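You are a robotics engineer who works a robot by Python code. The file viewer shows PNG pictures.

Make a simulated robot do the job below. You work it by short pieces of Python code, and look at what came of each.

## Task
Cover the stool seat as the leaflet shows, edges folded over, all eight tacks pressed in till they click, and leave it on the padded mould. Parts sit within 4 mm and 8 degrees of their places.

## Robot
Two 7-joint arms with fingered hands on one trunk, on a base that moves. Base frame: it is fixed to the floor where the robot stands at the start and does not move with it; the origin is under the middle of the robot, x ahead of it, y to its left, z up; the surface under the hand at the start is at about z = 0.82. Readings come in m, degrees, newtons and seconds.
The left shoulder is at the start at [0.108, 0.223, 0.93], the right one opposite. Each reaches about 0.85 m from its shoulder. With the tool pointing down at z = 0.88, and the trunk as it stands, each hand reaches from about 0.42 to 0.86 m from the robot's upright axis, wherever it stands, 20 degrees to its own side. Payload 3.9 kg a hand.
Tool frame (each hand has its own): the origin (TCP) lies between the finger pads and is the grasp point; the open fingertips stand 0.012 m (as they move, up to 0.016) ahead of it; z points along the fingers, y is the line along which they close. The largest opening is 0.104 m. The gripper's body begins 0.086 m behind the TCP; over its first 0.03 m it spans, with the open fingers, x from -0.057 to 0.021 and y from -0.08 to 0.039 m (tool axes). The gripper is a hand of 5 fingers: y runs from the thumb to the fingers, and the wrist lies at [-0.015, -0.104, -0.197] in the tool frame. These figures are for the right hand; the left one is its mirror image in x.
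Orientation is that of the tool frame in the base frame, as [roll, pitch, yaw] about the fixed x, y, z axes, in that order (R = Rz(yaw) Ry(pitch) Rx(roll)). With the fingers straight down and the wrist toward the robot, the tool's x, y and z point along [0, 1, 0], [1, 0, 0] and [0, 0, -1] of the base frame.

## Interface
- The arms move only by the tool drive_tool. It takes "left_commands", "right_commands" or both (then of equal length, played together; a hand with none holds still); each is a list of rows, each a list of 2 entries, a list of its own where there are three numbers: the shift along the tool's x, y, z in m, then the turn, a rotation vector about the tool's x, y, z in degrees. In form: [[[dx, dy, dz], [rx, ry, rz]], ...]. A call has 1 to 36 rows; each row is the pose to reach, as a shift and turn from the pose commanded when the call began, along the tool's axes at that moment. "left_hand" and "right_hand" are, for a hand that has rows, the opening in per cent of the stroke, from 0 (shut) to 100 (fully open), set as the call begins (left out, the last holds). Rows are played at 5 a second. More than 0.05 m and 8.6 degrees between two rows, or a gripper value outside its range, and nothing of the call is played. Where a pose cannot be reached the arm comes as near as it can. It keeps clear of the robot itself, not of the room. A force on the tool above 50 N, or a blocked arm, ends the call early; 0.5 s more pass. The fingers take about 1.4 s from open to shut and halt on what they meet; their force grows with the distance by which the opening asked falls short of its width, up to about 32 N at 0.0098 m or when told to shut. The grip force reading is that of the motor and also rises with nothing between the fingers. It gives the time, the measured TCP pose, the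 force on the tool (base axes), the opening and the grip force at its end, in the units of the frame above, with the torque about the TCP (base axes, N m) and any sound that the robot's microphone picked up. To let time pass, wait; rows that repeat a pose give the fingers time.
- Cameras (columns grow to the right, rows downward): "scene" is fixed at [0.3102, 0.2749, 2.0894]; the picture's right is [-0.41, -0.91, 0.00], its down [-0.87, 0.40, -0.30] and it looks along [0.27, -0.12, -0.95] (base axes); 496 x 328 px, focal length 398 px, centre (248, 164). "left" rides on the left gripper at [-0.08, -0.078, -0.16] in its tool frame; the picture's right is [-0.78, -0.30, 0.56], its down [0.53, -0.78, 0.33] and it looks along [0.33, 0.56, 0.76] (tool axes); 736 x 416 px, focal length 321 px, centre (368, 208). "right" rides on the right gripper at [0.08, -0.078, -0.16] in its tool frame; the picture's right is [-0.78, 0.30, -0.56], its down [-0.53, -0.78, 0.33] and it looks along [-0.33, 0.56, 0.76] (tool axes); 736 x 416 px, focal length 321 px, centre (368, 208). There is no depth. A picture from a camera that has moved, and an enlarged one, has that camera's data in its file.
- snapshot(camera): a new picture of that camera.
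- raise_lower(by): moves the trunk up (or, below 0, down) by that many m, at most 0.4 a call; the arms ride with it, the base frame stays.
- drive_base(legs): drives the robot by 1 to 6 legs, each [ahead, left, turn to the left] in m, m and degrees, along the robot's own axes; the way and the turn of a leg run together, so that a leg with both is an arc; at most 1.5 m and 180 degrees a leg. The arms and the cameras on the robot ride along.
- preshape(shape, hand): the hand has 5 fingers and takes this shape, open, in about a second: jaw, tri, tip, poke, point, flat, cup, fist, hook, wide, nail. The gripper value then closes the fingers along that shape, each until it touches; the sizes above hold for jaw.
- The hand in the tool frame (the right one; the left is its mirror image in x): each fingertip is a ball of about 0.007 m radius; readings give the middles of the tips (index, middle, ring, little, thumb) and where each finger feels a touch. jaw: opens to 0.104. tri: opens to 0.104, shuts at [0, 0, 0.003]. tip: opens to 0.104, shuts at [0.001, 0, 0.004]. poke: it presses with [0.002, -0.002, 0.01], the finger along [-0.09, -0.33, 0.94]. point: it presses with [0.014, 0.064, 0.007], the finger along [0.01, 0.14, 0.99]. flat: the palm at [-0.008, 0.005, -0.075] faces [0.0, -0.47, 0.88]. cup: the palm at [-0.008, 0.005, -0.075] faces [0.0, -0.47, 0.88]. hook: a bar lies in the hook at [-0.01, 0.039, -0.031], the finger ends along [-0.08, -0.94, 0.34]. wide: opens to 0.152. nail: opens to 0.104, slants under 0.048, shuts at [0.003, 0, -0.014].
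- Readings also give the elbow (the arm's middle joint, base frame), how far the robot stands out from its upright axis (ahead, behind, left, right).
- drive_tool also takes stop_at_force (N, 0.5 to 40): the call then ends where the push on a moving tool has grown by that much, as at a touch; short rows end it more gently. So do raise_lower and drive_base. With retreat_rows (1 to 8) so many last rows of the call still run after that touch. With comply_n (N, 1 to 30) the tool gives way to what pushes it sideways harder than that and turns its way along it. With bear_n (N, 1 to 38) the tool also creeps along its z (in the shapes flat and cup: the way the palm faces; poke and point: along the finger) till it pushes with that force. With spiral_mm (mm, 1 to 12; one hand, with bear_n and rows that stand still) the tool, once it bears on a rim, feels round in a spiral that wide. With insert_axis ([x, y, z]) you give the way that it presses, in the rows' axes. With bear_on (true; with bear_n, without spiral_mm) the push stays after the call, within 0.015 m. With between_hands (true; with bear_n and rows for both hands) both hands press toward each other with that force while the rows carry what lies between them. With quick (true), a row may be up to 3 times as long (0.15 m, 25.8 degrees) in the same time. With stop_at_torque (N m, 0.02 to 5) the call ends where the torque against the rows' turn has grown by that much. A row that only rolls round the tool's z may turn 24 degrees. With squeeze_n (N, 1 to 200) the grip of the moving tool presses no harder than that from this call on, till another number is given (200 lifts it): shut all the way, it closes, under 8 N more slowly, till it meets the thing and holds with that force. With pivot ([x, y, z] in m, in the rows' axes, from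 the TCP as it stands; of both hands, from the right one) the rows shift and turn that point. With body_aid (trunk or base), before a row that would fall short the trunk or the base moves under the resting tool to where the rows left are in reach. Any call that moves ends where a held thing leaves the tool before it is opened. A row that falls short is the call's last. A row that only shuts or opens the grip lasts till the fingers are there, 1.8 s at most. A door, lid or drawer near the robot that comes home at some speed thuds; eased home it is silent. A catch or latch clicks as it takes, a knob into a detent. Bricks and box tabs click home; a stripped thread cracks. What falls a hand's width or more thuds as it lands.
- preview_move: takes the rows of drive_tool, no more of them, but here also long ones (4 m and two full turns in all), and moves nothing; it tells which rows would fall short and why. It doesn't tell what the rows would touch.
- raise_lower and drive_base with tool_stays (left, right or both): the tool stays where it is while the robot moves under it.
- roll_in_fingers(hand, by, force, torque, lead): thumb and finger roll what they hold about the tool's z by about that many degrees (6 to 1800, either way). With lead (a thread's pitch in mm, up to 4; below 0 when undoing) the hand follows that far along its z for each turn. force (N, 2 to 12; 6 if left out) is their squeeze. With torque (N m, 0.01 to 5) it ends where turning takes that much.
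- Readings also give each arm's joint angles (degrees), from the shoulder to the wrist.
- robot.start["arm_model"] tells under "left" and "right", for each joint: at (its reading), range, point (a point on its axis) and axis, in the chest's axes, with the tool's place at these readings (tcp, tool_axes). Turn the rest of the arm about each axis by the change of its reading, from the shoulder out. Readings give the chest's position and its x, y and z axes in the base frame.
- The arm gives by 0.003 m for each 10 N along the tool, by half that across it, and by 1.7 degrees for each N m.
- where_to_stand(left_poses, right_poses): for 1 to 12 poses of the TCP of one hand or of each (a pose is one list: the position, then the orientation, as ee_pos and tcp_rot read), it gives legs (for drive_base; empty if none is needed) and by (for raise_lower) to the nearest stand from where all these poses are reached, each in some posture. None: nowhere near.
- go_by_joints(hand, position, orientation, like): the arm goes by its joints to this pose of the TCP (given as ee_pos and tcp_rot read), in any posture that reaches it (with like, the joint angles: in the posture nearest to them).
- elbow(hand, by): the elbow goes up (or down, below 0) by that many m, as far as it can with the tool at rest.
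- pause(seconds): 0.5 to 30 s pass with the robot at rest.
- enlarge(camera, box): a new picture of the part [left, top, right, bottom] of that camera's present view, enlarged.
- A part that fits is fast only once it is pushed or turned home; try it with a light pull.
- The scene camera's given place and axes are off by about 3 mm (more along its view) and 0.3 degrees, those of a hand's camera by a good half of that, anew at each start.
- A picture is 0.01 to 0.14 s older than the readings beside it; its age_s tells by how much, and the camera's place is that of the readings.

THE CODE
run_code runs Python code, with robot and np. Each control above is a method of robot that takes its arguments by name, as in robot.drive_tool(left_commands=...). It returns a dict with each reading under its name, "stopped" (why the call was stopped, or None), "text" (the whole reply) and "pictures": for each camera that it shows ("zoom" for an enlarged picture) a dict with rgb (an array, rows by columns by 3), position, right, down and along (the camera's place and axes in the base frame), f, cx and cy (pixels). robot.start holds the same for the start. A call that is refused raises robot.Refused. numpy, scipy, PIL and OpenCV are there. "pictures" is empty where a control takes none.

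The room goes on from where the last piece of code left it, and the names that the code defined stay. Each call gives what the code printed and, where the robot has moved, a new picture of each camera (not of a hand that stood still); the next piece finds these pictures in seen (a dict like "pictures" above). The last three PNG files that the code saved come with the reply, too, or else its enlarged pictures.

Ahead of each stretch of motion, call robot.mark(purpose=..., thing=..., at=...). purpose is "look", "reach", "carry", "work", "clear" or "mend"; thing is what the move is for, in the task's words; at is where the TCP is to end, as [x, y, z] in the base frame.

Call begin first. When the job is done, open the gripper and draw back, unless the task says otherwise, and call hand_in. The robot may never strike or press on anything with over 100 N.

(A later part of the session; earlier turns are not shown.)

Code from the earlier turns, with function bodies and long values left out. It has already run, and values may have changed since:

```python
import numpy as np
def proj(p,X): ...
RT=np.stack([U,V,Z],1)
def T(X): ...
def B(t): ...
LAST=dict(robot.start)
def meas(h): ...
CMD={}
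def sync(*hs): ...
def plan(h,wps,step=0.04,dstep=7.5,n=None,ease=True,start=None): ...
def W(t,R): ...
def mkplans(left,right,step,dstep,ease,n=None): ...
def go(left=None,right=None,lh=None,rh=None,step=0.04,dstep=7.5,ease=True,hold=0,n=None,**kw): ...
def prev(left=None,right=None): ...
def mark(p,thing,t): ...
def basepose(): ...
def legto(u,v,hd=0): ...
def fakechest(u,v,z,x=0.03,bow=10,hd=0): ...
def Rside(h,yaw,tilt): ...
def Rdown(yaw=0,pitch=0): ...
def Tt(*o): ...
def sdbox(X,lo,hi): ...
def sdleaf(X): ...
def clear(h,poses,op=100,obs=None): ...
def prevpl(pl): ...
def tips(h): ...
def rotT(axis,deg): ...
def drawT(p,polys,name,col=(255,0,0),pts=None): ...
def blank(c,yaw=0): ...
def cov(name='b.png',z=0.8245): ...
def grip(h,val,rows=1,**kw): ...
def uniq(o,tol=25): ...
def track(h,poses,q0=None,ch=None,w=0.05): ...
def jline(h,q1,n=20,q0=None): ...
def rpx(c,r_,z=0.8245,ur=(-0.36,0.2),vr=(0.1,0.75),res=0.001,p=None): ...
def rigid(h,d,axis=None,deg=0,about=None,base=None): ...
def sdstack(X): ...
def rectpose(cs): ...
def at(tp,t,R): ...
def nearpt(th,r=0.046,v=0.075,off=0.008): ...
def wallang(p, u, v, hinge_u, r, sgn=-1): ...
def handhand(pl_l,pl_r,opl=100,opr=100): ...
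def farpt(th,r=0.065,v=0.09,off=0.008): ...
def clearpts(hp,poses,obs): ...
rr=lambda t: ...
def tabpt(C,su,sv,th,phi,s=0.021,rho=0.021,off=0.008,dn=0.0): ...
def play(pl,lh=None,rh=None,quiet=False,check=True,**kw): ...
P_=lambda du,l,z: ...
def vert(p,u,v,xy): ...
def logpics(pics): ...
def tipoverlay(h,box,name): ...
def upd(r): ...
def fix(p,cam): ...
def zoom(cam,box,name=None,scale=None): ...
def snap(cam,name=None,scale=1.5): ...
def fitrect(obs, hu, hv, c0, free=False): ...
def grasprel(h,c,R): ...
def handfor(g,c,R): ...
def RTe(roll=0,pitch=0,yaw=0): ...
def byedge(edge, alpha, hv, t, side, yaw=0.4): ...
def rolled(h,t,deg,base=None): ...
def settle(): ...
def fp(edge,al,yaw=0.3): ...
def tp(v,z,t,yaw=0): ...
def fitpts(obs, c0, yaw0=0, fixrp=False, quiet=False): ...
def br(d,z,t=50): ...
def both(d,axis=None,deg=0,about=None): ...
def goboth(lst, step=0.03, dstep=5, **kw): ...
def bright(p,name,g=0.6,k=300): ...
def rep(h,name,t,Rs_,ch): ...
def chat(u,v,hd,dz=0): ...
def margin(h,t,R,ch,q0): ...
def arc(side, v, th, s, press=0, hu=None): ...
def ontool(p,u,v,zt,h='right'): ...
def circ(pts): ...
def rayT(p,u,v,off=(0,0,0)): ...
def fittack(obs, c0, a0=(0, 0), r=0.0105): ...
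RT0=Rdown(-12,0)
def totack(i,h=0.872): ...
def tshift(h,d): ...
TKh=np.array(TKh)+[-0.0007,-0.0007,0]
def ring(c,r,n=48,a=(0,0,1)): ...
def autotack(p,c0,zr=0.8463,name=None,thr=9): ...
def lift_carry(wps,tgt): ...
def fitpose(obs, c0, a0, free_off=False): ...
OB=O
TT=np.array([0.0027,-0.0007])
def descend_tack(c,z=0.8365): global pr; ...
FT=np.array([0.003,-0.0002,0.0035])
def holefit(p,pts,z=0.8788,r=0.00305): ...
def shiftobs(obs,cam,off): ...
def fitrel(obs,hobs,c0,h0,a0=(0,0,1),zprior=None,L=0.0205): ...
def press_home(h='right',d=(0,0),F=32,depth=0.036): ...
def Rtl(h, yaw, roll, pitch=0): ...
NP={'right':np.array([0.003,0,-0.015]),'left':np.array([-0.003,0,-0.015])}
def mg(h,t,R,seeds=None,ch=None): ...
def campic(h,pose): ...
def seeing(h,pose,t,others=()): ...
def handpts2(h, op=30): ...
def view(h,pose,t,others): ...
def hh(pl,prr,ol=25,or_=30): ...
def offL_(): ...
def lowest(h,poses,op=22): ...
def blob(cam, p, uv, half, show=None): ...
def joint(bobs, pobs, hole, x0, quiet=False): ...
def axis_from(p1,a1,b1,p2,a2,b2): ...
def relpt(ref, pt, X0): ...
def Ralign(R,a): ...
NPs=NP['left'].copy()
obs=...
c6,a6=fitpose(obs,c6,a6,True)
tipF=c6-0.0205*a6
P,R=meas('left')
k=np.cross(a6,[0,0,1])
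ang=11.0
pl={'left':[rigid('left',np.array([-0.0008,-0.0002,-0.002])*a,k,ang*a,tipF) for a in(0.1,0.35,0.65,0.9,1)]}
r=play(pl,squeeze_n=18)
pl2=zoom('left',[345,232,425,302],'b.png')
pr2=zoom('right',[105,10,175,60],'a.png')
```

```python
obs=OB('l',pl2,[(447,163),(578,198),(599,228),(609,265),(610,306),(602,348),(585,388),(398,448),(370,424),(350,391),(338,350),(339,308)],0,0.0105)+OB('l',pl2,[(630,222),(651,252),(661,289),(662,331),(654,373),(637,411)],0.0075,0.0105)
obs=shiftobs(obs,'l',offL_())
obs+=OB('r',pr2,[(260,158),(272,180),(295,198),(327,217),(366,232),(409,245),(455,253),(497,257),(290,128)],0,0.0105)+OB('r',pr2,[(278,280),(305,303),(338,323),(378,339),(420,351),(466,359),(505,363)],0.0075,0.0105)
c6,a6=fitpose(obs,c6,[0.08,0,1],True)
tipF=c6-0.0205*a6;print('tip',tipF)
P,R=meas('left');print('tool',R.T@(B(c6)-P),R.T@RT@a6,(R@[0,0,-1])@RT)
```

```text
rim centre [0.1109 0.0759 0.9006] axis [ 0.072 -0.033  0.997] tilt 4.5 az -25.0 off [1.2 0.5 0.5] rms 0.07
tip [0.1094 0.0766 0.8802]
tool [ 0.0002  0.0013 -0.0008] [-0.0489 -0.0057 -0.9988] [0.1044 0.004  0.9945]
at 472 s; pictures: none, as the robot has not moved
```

```python
sync('left');Pb=T(meas('left')[0])
k=np.cross(a6,[0,0,1])
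pl={'left':[rigid('left',np.array([-0.0003,0,0])*a,k,4.5*a,tipF) for a in(0.5,1,1,1,1,1,1,1)]}
r=play(pl,bear_n=14)
print('moved',(T(meas('left')[0])-Pb)*1000,r['left_fingertips'])
pl2=zoom('left',[345,232,425,302],'b.png');bright(pl2,'b.png',0.6,360)
pr2=zoom('right',[105,10,175,60],'a.png');bright(pr2,'a.png',0.6,360)
```

```text
t=473.8 stopped: None
  left T [0.1091 0.0771 0.8948] dcmd [ 1.2  0.1 -5.1] 0.4deg F [-0.7  1.  13.7] M [-0.05 -0.02  0.  ] w 0.0125 g 18.0 q [ 93  24 -98  64 103 -46 -13]
  > left_mean force: [0.32, 0.06, 11.05]
  > left_touch: [[-0.0077, 0.0086, 0.0054], [0.0067, 0.0084, 0.0043], -, -, [-0.0001, -0.0112, 0.0027]]
  > right_mean force: [-0.15, -0.05, 0.08]
  > left joints allow a turn about the tool's z of: [40.0, -120.0]
moved [-0.4968  0.6951 -5.1   ] [[-0.0085, 0.0127, 0.0036], [0.0089, 0.0113, 0.0026], [0.0252, -0.004, -0.0654], [0.0367, -0.0054, -0.0702], [-0.0004, -0.0148, 0.0036]]
at 474 s; pictures: scene, left, b.png, a.png
```

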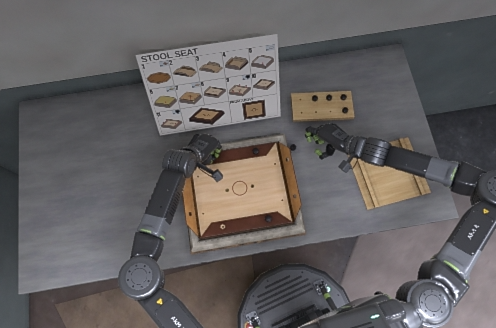

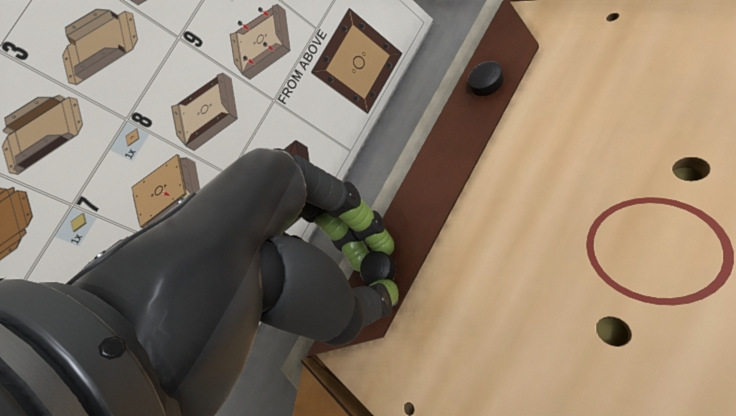

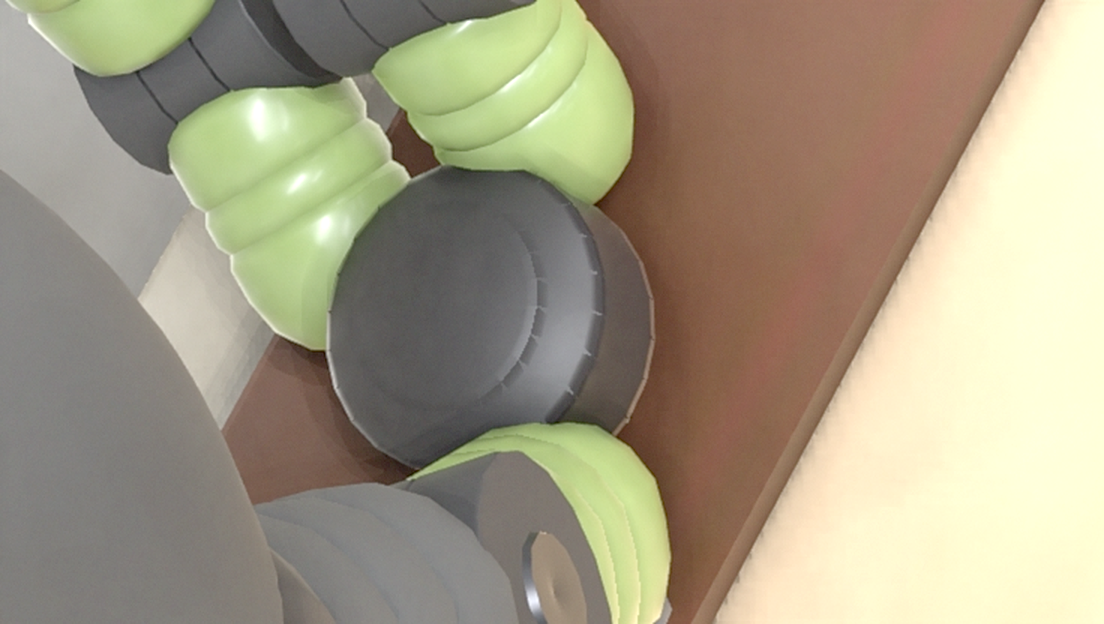

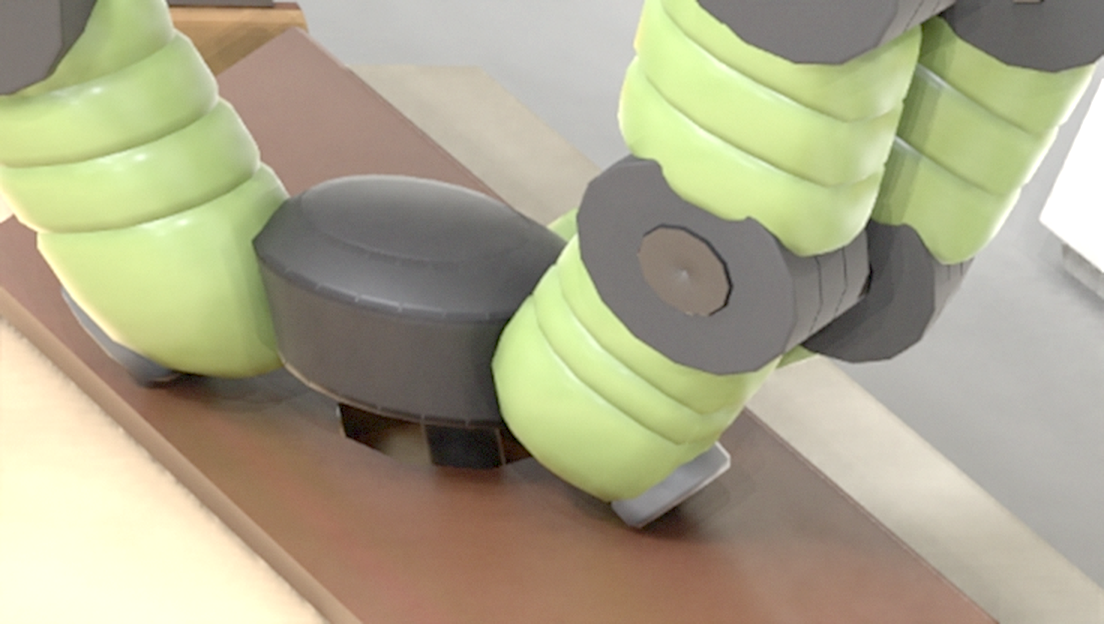

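```python
sync('left')
mark('work','tack',[0.109,0.0765,0.904])
r=play({'left':[rigid('left',[0,0,z]) for z in(0.004,0.011,0.019,0.0265)]},lh=23)
t=T(meas('left')[0])
if t[2]>0.9115:
    r=grip('left',0,squeeze_n=12)
    print(r['left_fingertips'])
    pr2=zoom('right',[105,5,175,55],'a.png');bright(pr2,'a.png',0.6,360)
    pl2=zoom('left',[345,232,425,302],'b.png');bright(pl2,'b.png',0.6,360)
```

```text
t=475.1 stopped: None
  left T [0.1076 0.0758 0.9121] dcmd [-1.5 -1.3 -9.2] 0.7deg F [-0.4 -0.4 -0.2] M [ 0.03 -0.03 -0.03] w 0.0236 g 0.0 q [ 94  24 -97  65 103 -49 -12]
  > left joints allow a turn about the tool's z of: [40.0, -120.0]
t=476.7 stopped: None
  left T [0.1075 0.0759 0.9119] dcmd [-1.6 -1.3 -9.4] 0.7deg F [ 0.   1.5 -0.1] M [0.01 0.01 0.  ] w 0.0001 g 11.7 q [ 94  24 -97  65 103 -49 -12]
  > left_mean force: [0.08, 0.0, 0.07]
  > right_mean force: [0.04, -0.14, 0.11]
  > left joints allow a turn about the tool's z of: [40.0, -120.0]
[[-0.0095, 0.0028, 0.0044], [0.0089, 0.0014, 0.0031], [0.0253, -0.0069, -0.0582], [0.0362, -0.008, -0.0638], [0.0005, -0.0039, 0.0018]]
at 478 s; pictures: scene, left, a.png, b.png
```

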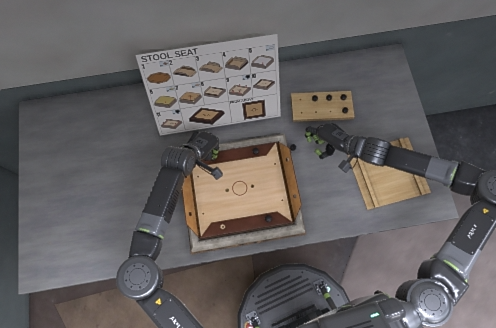

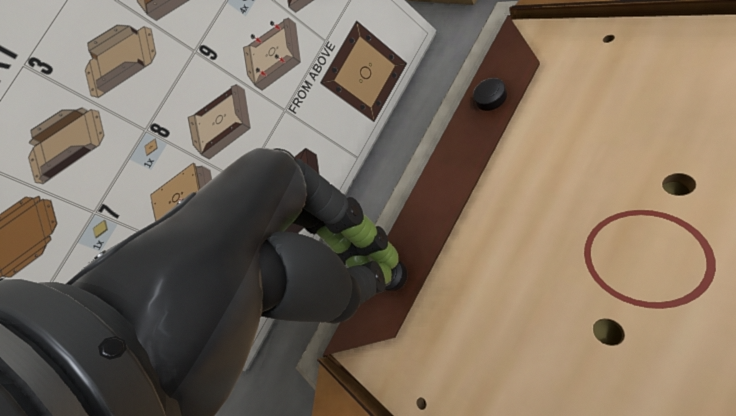

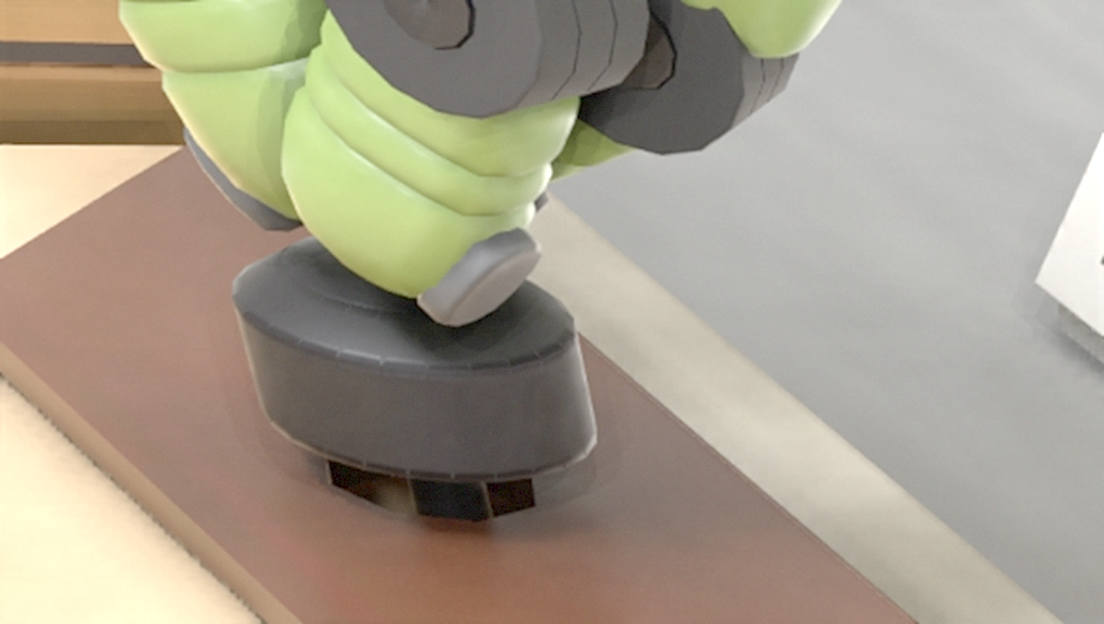

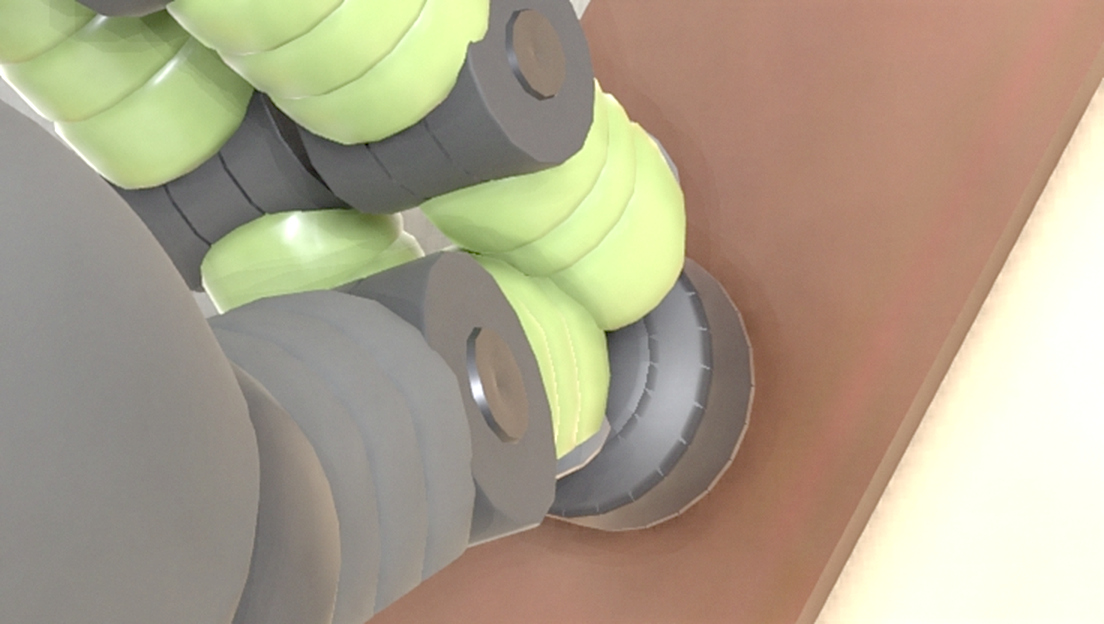

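```python
def press_home(h='right',d=(0,0),F=32,depth=0.036):
    sync(h);pl={h:[rigid(h,[d[0]*z/depth,d[1]*z/depth,-z]) for z in np.arange(0.0045,depth+1e-6,0.0045)]}
    return play(pl,stop_at_force=F)
r=press_home('left',d=(0.0,0.0))
pr2=zoom('right',[105,5,175,55],'a.png');bright(pr2,'a.png',0.6,360)
```

```text
t=482.0 stopped: stopped in row 8 (left hand): the force on the tool changed by as much as was asked; the commanded pose now lies on the row's line, as far along as the tool got
  left T [0.1127 0.0747 0.9038] dcmd [ 5.3 -1.2 27.9] 1.1deg F [0.9 0.9 3.7] M [ 0.02 -0.01  0.02] w 0.0001 g 12.1 q [ 92  24 -95  64 102 -48 -13]
  > left joints allow a turn about the tool's z of: [40.0, -120.0]
  > heard: snap
  > stopped in row 8 (left hand): the force on the tool changed by as much as was asked; the commanded pose now lies on the row's line, as far along as the tool got
at 482 s; pictures: scene, left, a.png
```

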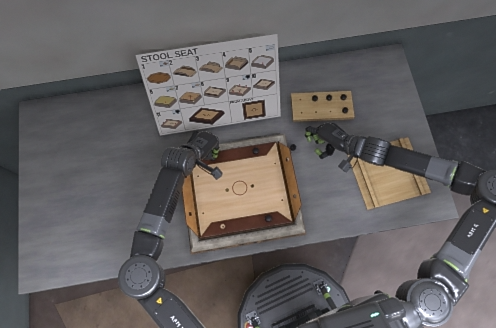

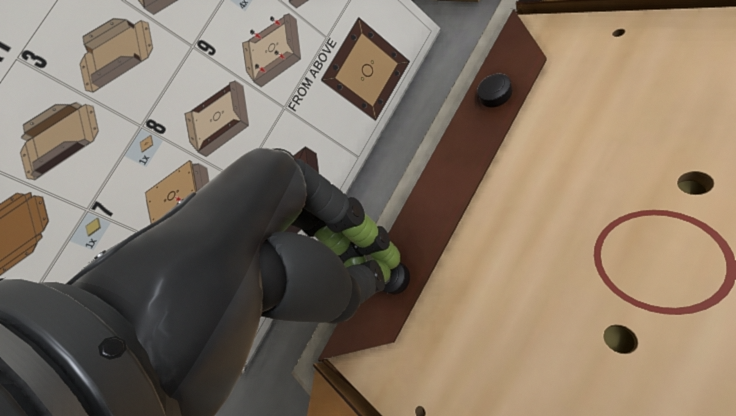

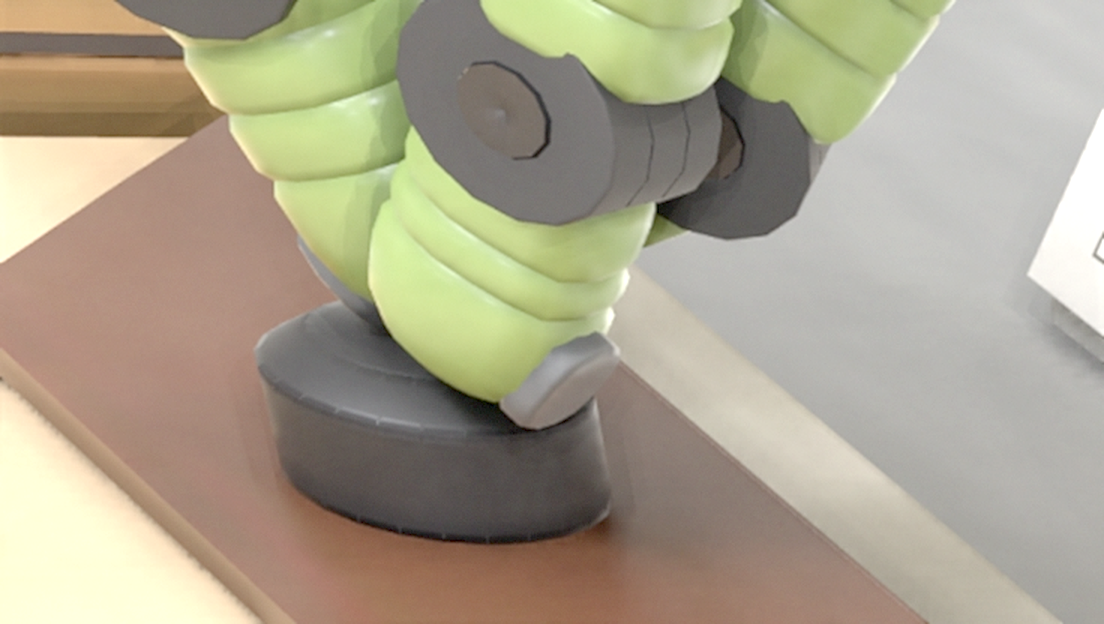

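```python
NP['left']=NPs
sync()
RoL=Rdown(-85,0);wO=W([-0.05,0.225,0.935],RoL)
hNL=np.array([-0.113,0.0748]);RN2=Rdown(25,0)
posN=at(FT,[*hNL,0.883],RN2)
print(view('left',wO,[*hNL,0.881],[('right',posN,22)]),hh(wO,posN),mg('left',[-0.05,0.225,0.95],RoL),mg('right',[*hNL,0.9],RN2))
tl=T(CMD['left'][0])
wl=[W(tl+[-0.002,0.002,0.03],CMD['left'][1]),W([0.04,0.16,0.96],Rdown(-60,0)),wO]
wr=[W([0.17,-0.275,0.915],Rtl('right',8,10,6)),W([0.262,-0.301,0.895],RT0),totack(1,0.872)]
pl=mkplans(wl,wr,0.035,7,True)
clear('left',pl['left'][2:],30);clear('right',pl['right'],30);prevpl(pl)
mark('reach','tack',T(totack(1,0.83)[0]))
r=play(pl,lh=45)
pr=zoom('right',[305,240,385,300],None);c,n,e=autotack(pr,TKh[1],name='a.png');print(TKh[1])
```

```text
(array([423.609 ,  96.1996]), np.float64(0.30847745655675846), np.float64(96.07000870090793), np.float64(43.92608381980556), np.float64(0.011123797273866112)) 0.07490293792340028 28(q6) 22(q2)
left 8 {'table': (0.1, 7, [-0.002, 0.023, 0.004]), 'mould': (0.057, 7, [-0.002, 0.023, 0.004]), 'leaflet': (0.1675, 0, [0.042, 0.04, -0.067]), 'stack': (0.4077, 0, [-0.006, 0.043, -0.035]), 'box': (0.0178, 0, [-0.002, 0.023, 0.004])}
right 10 {'table': (0.037, 9, [0.002, 0.023, 0.004]), 'mould': (0.0598, 0, [0.002, 0.023, 0.004]), 'leaflet': (0.1051, 9, [0.003, 0.018, -0.088]), 'stack': (0.0615, 2, [0.0, -0.026, -0.007]), 'box': (0.0807, 0, [0.002, 0.023, 0.004])}
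every row is in reach
t=484.6 stopped: None
  left T [-0.0514  0.2231  0.9347] dcmd [-1.4 -1.9 -0.3] 0.2deg F [-0.1  0.1  0.6] M [-0.02  0.   -0.01] w 0.0463 g 0.0 q [ 89  49 -83  74 121 -83 -76]
  right T [ 0.2778 -0.3039  0.8715] dcmd [-1.  -1.1 -0.5] 0.4deg F [-0.9  0.1  0. ] M [-0.01 -0.01  0.01] w 0.0278 g 0.1 q [  94   35 -106   55 -113   54 -120]
  > left joints allow a turn about the tool's z of: [100.0, -250.0]
  > right joints allow a turn about the tool's z of: [40.0, -30.0]
tack [ 0.2788 -0.3023] n 90 med mm 0.07
[ 0.279  -0.3028  0.848 ]
at 485 s; pictures: scene, right, left, a.png
```

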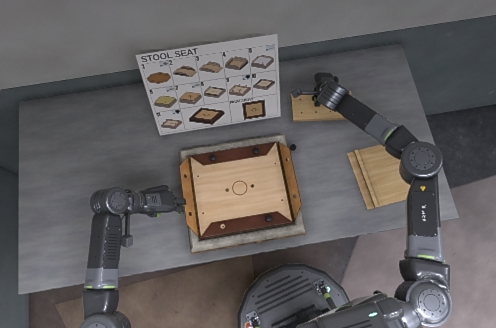

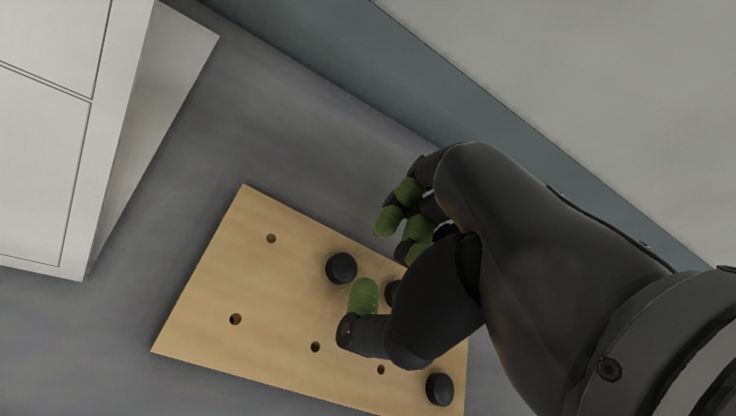

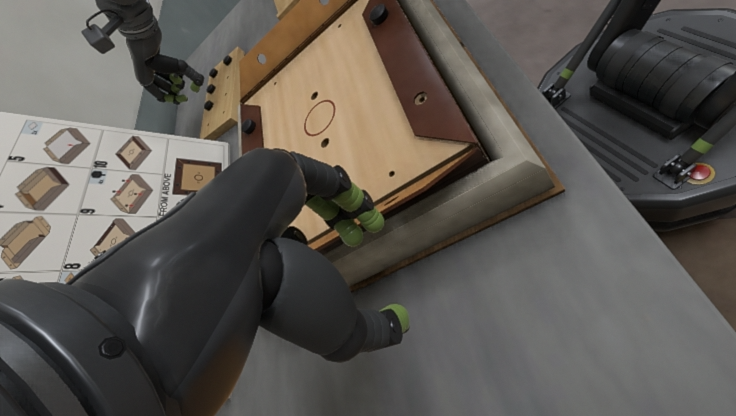

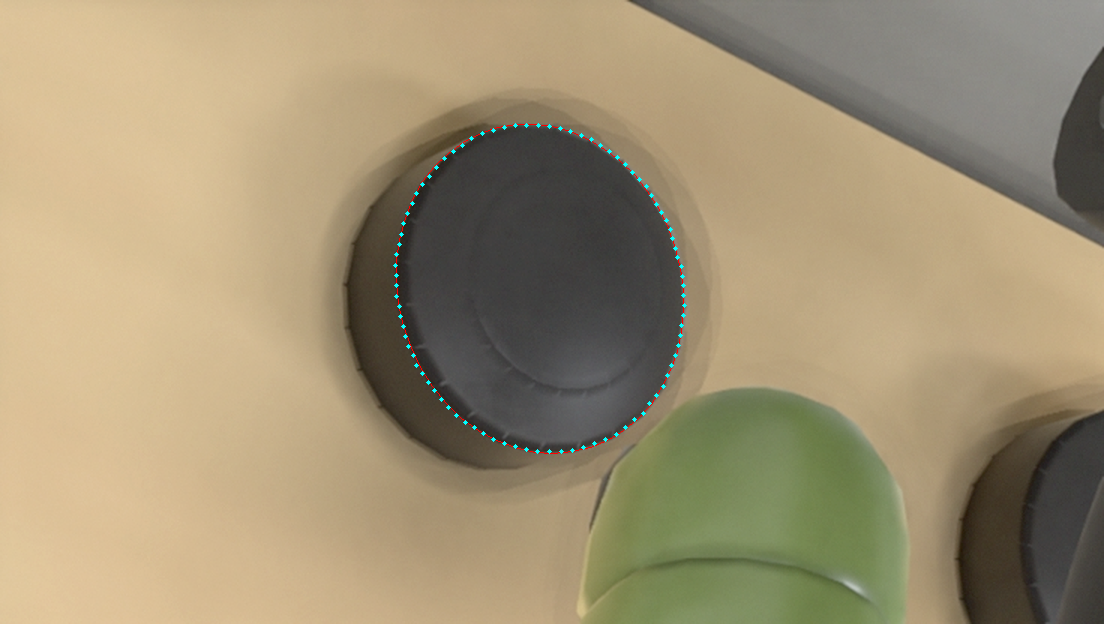

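```python
def pick_tack(c,Rk=None,z=0.8345):
    global pr
    Rk=RT0 if Rk is None else Rk
    sync('right');t0=T(CMD['right'][0]);o=(Rk@np.r_[TT,0])@RT;t1=np.array([c[0]-o[0],c[1]-o[1],z])
    pl={'right':[W([*(t0[:2]+(t1-t0)[:2]*a),t0[2]+(t1-t0)[2]*b],Rk) for a,b in[(0.6,0.2),(1,0.5),(1,0.78),(1,0.94),(1,1)]]}
    r=play(pl,stop_at_force=6,quiet=True)
    pr=zoom('right',[325,230,415,300],None);c,n,e=autotack(pr,c,name='b.png',thr=11)
    sync('right');P,R=meas('right');tt=R.T@(B([*c,0.8463])-P);print('in tool',tt,r['stopped'],r.get('right_touch'))
    if e>0.45 or np.abs(tt[:2]-TT).max()>0.003 or r['stopped']: raise RuntimeError('check')
    return c,np.r_[tt[:2]-TT,0]
def pinch_tack(d):
    global pr
    r=play({'right':[tshift('right',d+[0,0,0.002])]+[tshift('right',d+[0,0,0.003])]*3},rh=22,bear_n=3,squeeze_n=8)
    print(tips('right')[[0,4]])
    r=play({'right':[CMD['right']]*4},rh=0,bear_n=3,squeeze_n=9)
    print(LAST['right_fingertips'][0],LAST['right_fingertips'][4],tips('right')[[0,4]])
    pr=zoom('right',[325,230,415,300],'a.png');bright(pr,'a.png',0.7,330)
c,d=pick_tack(c)
pinch_tack(d)
```

```text
tack [ 0.279  -0.3024] n 90 med mm 0.1
in tool [ 0.001  -0.0005 -0.0114] None None
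t=488.6 stopped: None
  right T [ 0.2789 -0.3059  0.8303] dcmd [-0.2 -0.7 -1.6] 0.4deg F [ 0.6 -1.1  4.3] M [0.02 0.01 0.02] w 0.0213 g 0.6 q [  90   33 -106   52 -116   50 -118]
  > left_mean force: [0.04, -0.02, 0.51]
  > right_mean force: [-0.02, -0.31, 3.11]
  > right_touch: [[0.0057, 0.0175, -0.0091], -, -, -, [0.0006, -0.0155, -0.01]]
  > right joints allow a turn about the tool's z of: [40.0, -30.0]
[[ 0.2962 -0.3062  0.845 ]
 [ 0.2631 -0.2998  0.8464]]
t=489.9 stopped: None
  right T [ 0.2787 -0.3059  0.8305] dcmd [-0.2  0.   0.2] 0.0deg F [-0.2 -0.6  4.4] M [-0.   -0.02 -0.02] w 0.0182 g 8.8 q [  90   33 -106   52 -115   50 -118]
  > left_mean force: [0.08, 0.17, -0.22]
  > right_mean force: [-0.41, -0.93, 3.15]
  > right_touch: [[0.0033, 0.0135, -0.0109], -, -, -, [0.0024, -0.0101, -0.0125]]
  > right joints allow a turn about the tool's z of: [40.0, -30.0]
[0.0031, 0.0161, -0.0152] [0.0036, -0.0158, -0.0154] [[ 0.295  -0.3061  0.8458]
 [ 0.2639 -0.299   0.8458]]
at 490 s; pictures: scene, right, b.png, a.png
```

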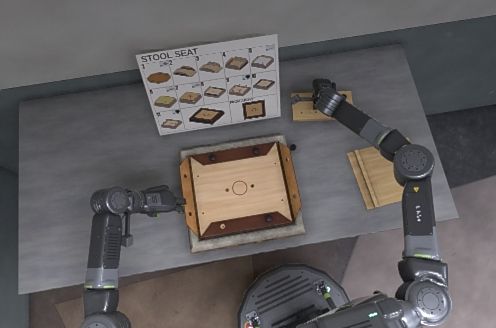

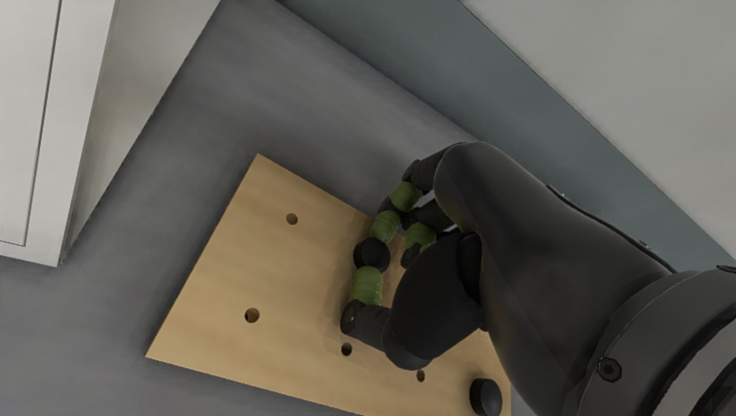

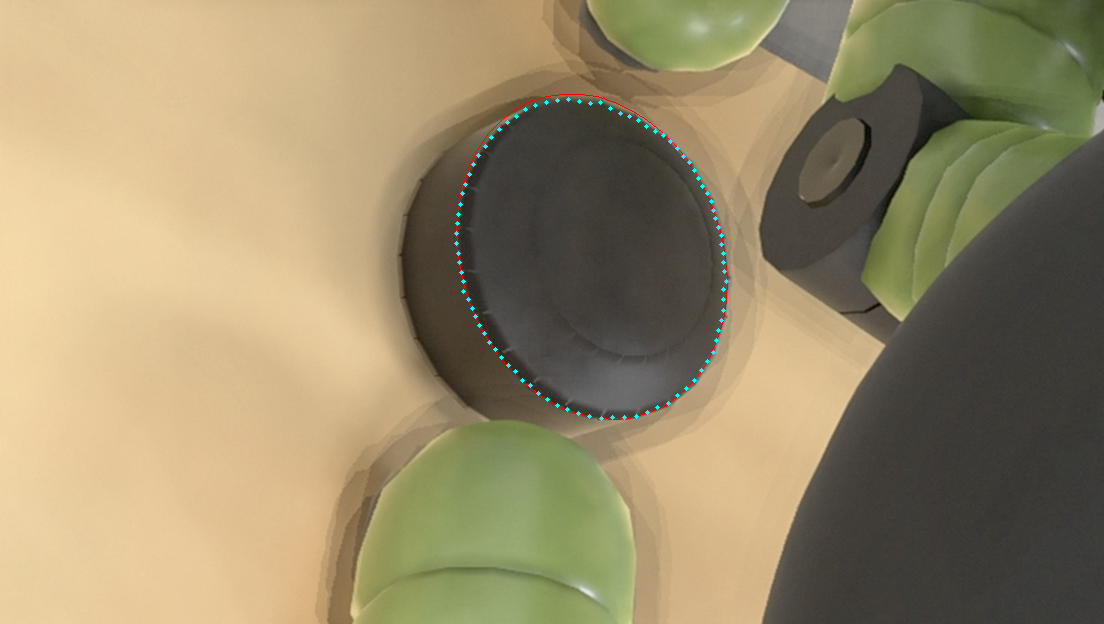

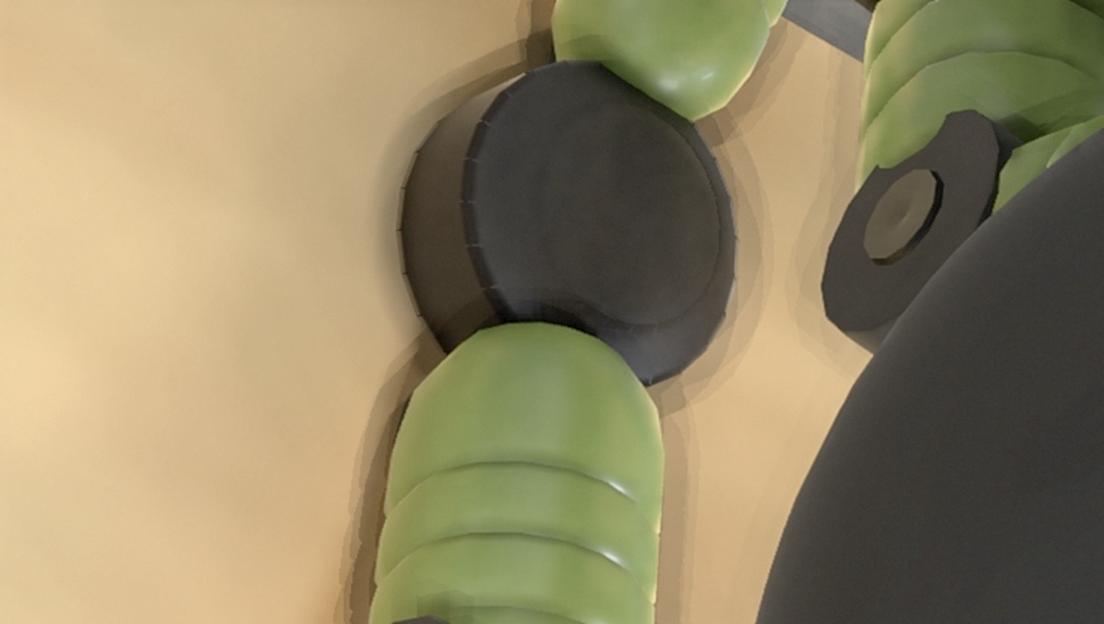

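```python
def lift_carry(wps,tgt,Rk=None,left=None,lh=None):
    Rk=RT0 if Rk is None else Rk
    sync('right');mark('carry','tack',tgt)
    r=play({'right':[rigid('right',[0,0,d]) for d in(0.004,0.010,0.018,0.028)]},quiet=True)
    ft_=np.array(r['right_fingertips']);tc=r.get('right_touch') or [None]*5;gap=ft_[0,1]-ft_[4,1];print('gap',gap,r['right_grip_force'],tc[0],tc[4])
    if r['stopped'] or gap<0.0298 or tc[0] is None or tc[4] is None: print('NOT carrying');return False
    sync('right');t0=T(CMD['right'][0])
    p=plan('right',[W([t0[0]-0.02,t0[1]+0.012,0.895],Rk)]+wps,0.04,7.5);clear('right',p[:8],25);handhand([CMD['left']],p,45,25)
    r=play({'right':p+[p[-1]]});print(r['right_fingertips'][0],r['right_fingertips'][4]);return not r['stopped']
wr=[W([0.13,-0.2,0.948],Rdown(2,0)),W([-0.04,-0.01,0.94],Rdown(18,0)),at(FT,[hNL[0]+0.004,hNL[1]-0.004,0.912],RN2),at(FT,[*hNL,0.890],RN2)]
ok=lift_carry(wr,T(wr[-1][0]))
q=proj(campic('left',meas('left')),B([*hNL,0.89]));print(q)
pr=zoom('right',[335,235,405,285],'a.png');bright(pr,'a.png',0.7,330);pl_=zoom('left',[int(q[0])-28,int(q[1])-20,int(q[0])+28,int(q[1])+20],'b.png');bright(pl_,'b.png',0.6,380)
```

```text
gap 0.0327 9.4 [0.003, 0.0114, -0.0135] [0.0024, -0.0103, -0.0132]
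right 8 {'table': (0.0403, 0, [0.002, 0.02, 0.004]), 'mould': (0.0652, 7, [0.002, 0.02, 0.004]), 'leaflet': (0.0899, 2, [0.006, 0.041, -0.035]), 'stack': (0.1082, 3, [0.0, -0.02, 0.003]), 'box': (0.0132, 7, [0.002, 0.02, 0.004])}
hand-hand (0.0692, 15, [-0.006, 0.047, -0.035], [0.008, 0.033, -0.062])
t=495.7 stopped: None
  right T [-0.1116  0.0706  0.8936] dcmd [-0.1 -1.6  0.1] 0.4deg F [ 0.9  0.4 -1.5] M [-0.01 -0.01 -0.02] w 0.0173 g 8.4 q [  97    1 -104  104 -128   79  -79]
  > right_touch: [[0.0028, 0.0113, -0.0125], -, -, -, [0.002, -0.011, -0.0143]]
  > right joints allow a turn about the tool's z of: [80.0, -60.0]
[0.0027, 0.0169, -0.0148] [0.0036, -0.0158, -0.0154]
[418.5387  91.668 ]
at 496 s; pictures: scene, right, a.png, b.png
```

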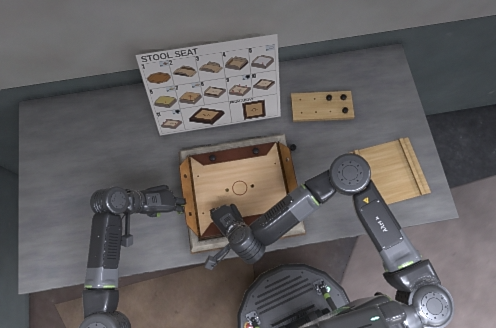

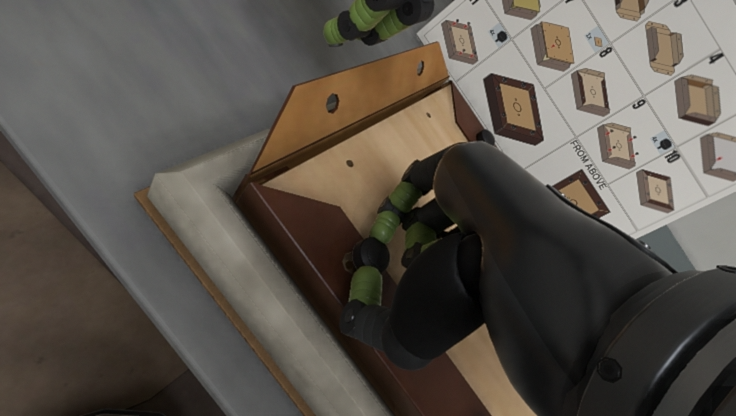

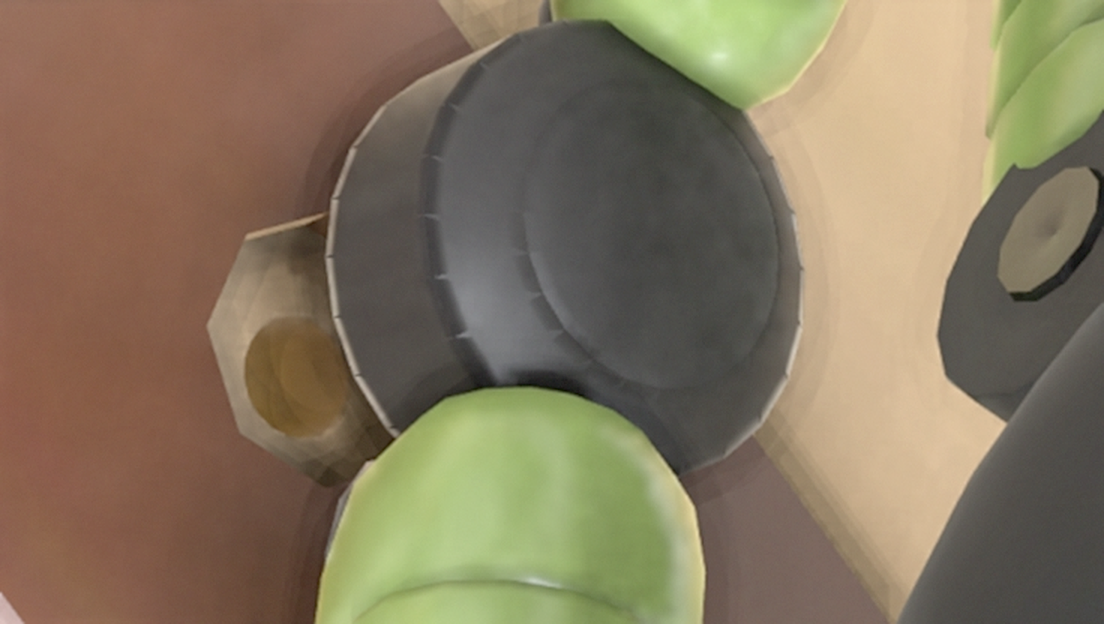

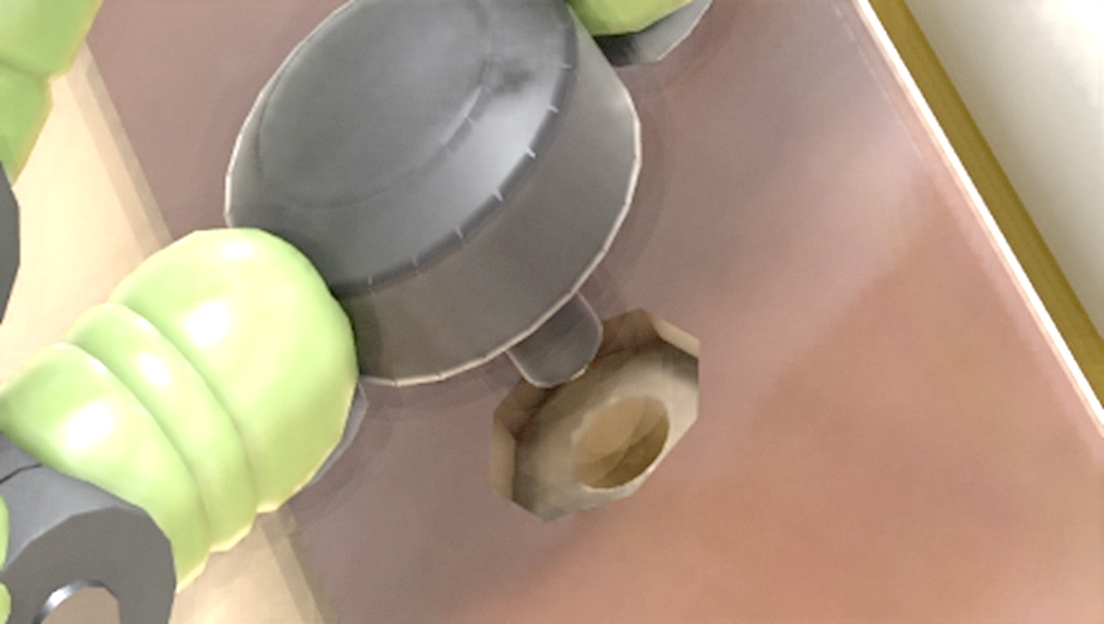

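```python
obs=OB('r',pr,[(478,60),(520,31),(565,20),(772,157),(794,211),(803,268),(801,323),(788,375),(764,420),(727,455),(442,101),(424,154),(422,215),(432,277),(455,338)],0,0.0105)+OB('r',pr,[(384,104),(352,147),(331,199),(325,257),(333,317),(354,376),(390,434)],0.0075,0.0105)
obs+=OB('l',pl_,[(576,66),(562,112),(538,157),(505,201),(464,239),(418,271),(372,290),(224,215),(228,170),(244,122),(275,72),(312,31)],0,0.0105)+OB('l',pl_,[(632,97),(641,130),(640,168),(629,212),(607,257),(576,296),(535,332),(490,361),(440,380),(397,387)],0.0075,0.0105)+OB('l',pl_,[(524,378),(545,388),(575,377),(597,355),(603,327)],0.0195,0.0025)
hobs=OB('r',pr,[(245,372),(254,338),(283,319),(315,320),(255,410),(280,432),(305,437),(335,425),(349,395)],0,0.00305)+OB('l',pl_,[(574,465),(581,432),(605,407),(637,395),(662,403),(668,428),(658,457),(632,480),(600,489)],0,0.00305)
c3,a3,h3,ft=fitrel(obs,hobs,[-0.113,0.074,0.911],hNL,zprior=T(meas('right')[0])[2]+0.0172)
```

```text
rim [-0.1139  0.0762  0.9094] axis [ 0.015 -0.012  1.   ] tilt 1.1 off [ 0.5 -0.4 -1.1] hole [-0.1138  0.0761  0.8813] rms 0.1 
FOOT-HOLE mm [-0.5  0.4  7.6]
at 496 s; pictures: none, as the robot has not moved
```

```python
def touch_in(h,e,F=4):
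    sync(h);Pb=T(meas(h)[0]);Hh=e[2]
    mark('work','tack',Pb+[-e[0],-e[1],-Hh-0.005])
    zs=list(np.arange(0.003,Hh-0.002,0.003))+[Hh-0.001,Hh+0.001,Hh+0.0025,Hh+0.004]
    r=play({h:[rigid(h,[-e[0],-e[1],-z]) for z in zs]},stop_at_force=F)
    m=T(meas(h)[0])-Pb;print('moved',m*1000,'foot-hole now',(m+e)*1000,r[h+'_fingertips'][0],r[h+'_fingertips'][4]);return m+e
e1=touch_in('right',ft-h3)
pr=zoom('right',[325,230,415,300],'a.png');bright(pr,'a.png',0.7,330);pl_=zoom('left',[int(q[0])-24,int(q[1])-12,int(q[0])+24,int(q[1])+20],'b.png');bright(pl_,'b.png',0.5,450)
```

```text
t=497.1 stopped: None
  right T [-0.1116  0.0701  0.8837] dcmd [-0.5 -0.1  1.7] 0.2deg F [-0.6 -1.2  3.6] M [-0.01 -0.    0.01] w 0.0175 g 8.8 q [  96    1 -105  104 -129   79  -79]
  > right_touch: [[0.003, 0.0113, -0.0132], -, -, -, [0.0018, -0.0107, -0.0131]]
  > right joints allow a turn about the tool's z of: [80.0, -60.0]
moved [ 0.0328 -0.5088 -9.9   ] foot-hole now [-0.4556 -0.0937 -2.2866] [0.0029, 0.016, -0.0149] [0.0036, -0.0158, -0.0154]
at 497 s; pictures: scene, right, a.png, b.png
```

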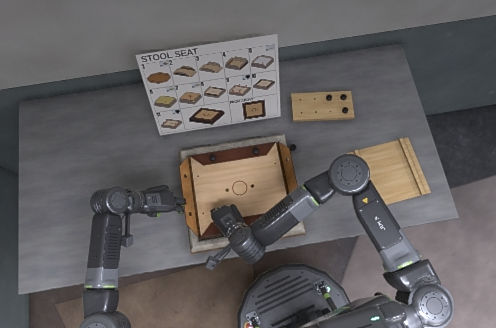

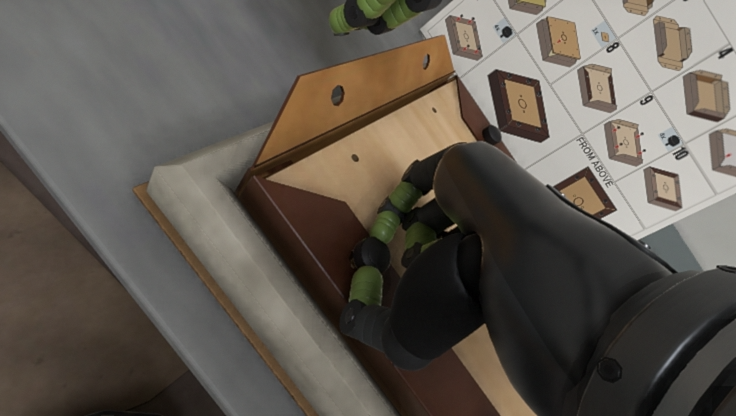

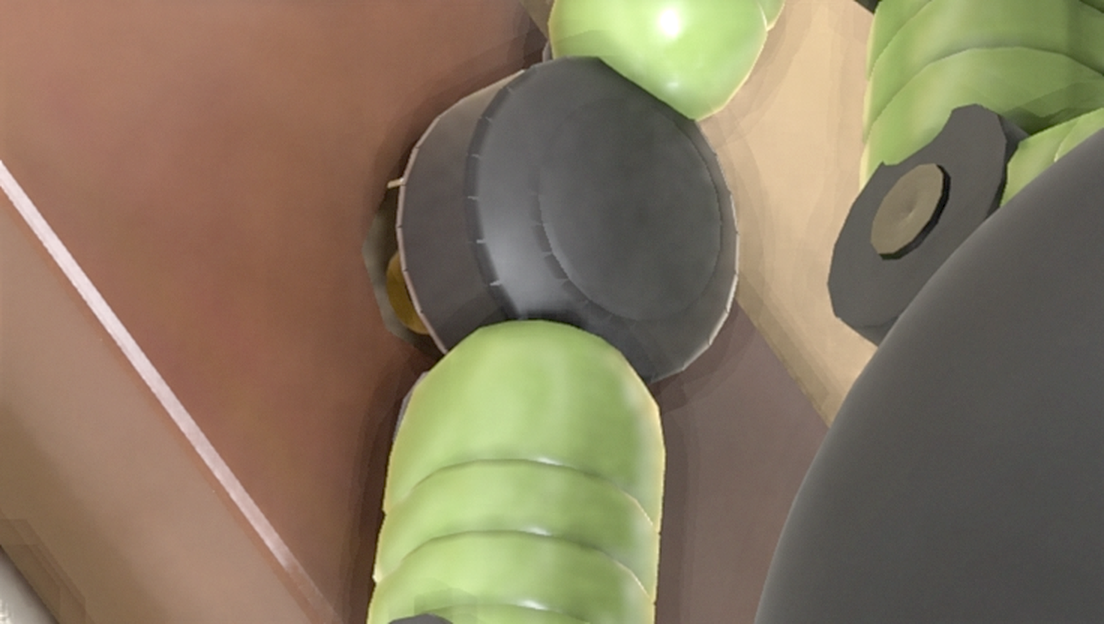

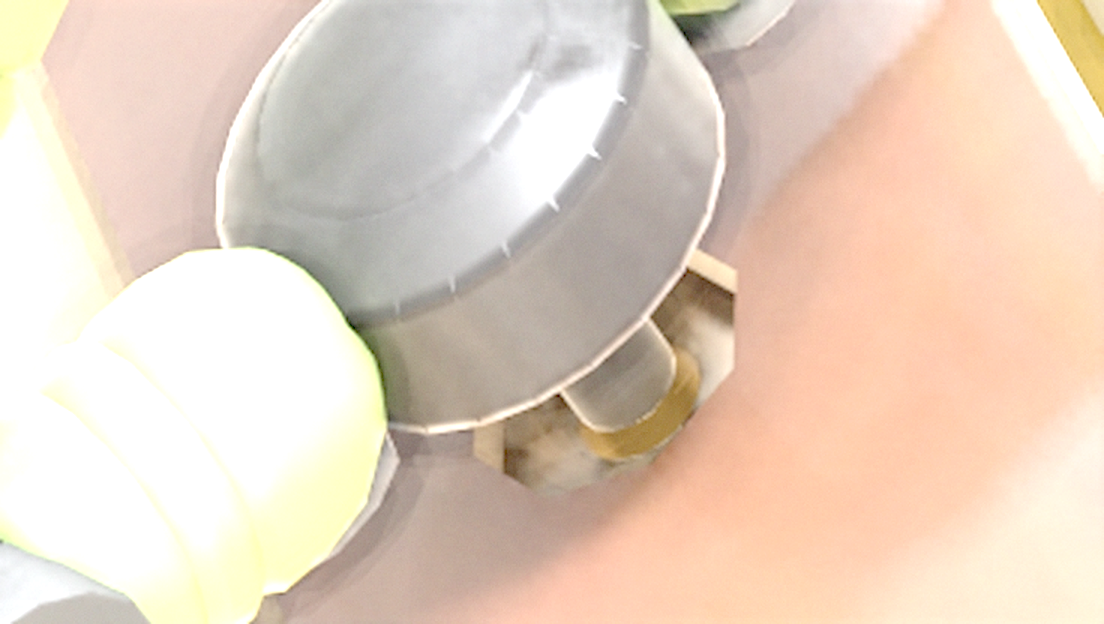

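```python
def push_in(h='right',d=(0,0),F=12,sq=16):
    sync(h);Pb=T(meas(h)[0])
    r=play({h:[rigid(h,[d[0],d[1],0])]*7},bear_n=F,squeeze_n=sq)
    print('moved',(T(meas(h)[0])-Pb)*1000,r[h+'_fingertips'][0],r[h+'_fingertips'][4])
push_in(d=(-0.0007,0))
pr=zoom('right',[325,230,415,300],'a.png');bright(pr,'a.png',0.7,330);pl_=zoom('left',[int(q[0])-24,int(q[1])-12,int(q[0])+24,int(q[1])+20],'b.png');bright(pl_,'b.png',0.5,450)
```

```text
t=498.8 stopped: None
  right T [-0.1123  0.0713  0.8792] dcmd [-0.   1.2 -4.5] 0.5deg F [-0.8 -1.3 10.9] M [0.02 0.01 0.01] w 0.0171 g 16.1 q [  96    1 -105  104 -130   78  -78]
  > left_mean force: [-0.14, -0.15, 0.21]
  > right_mean force: [-0.24, -0.76, 8.81]
  > right_touch: [[0.0006, 0.0112, -0.0114], -, -, -, [0.0018, -0.0094, -0.0115]]
  > right joints allow a turn about the tool's z of: [80.0, -60.0]
moved [-0.7487  1.2488 -4.5   ] [0.0024, 0.0147, -0.0149] [0.003, -0.0157, -0.0161]
at 499 s; pictures: scene, right, a.png, b.png
```

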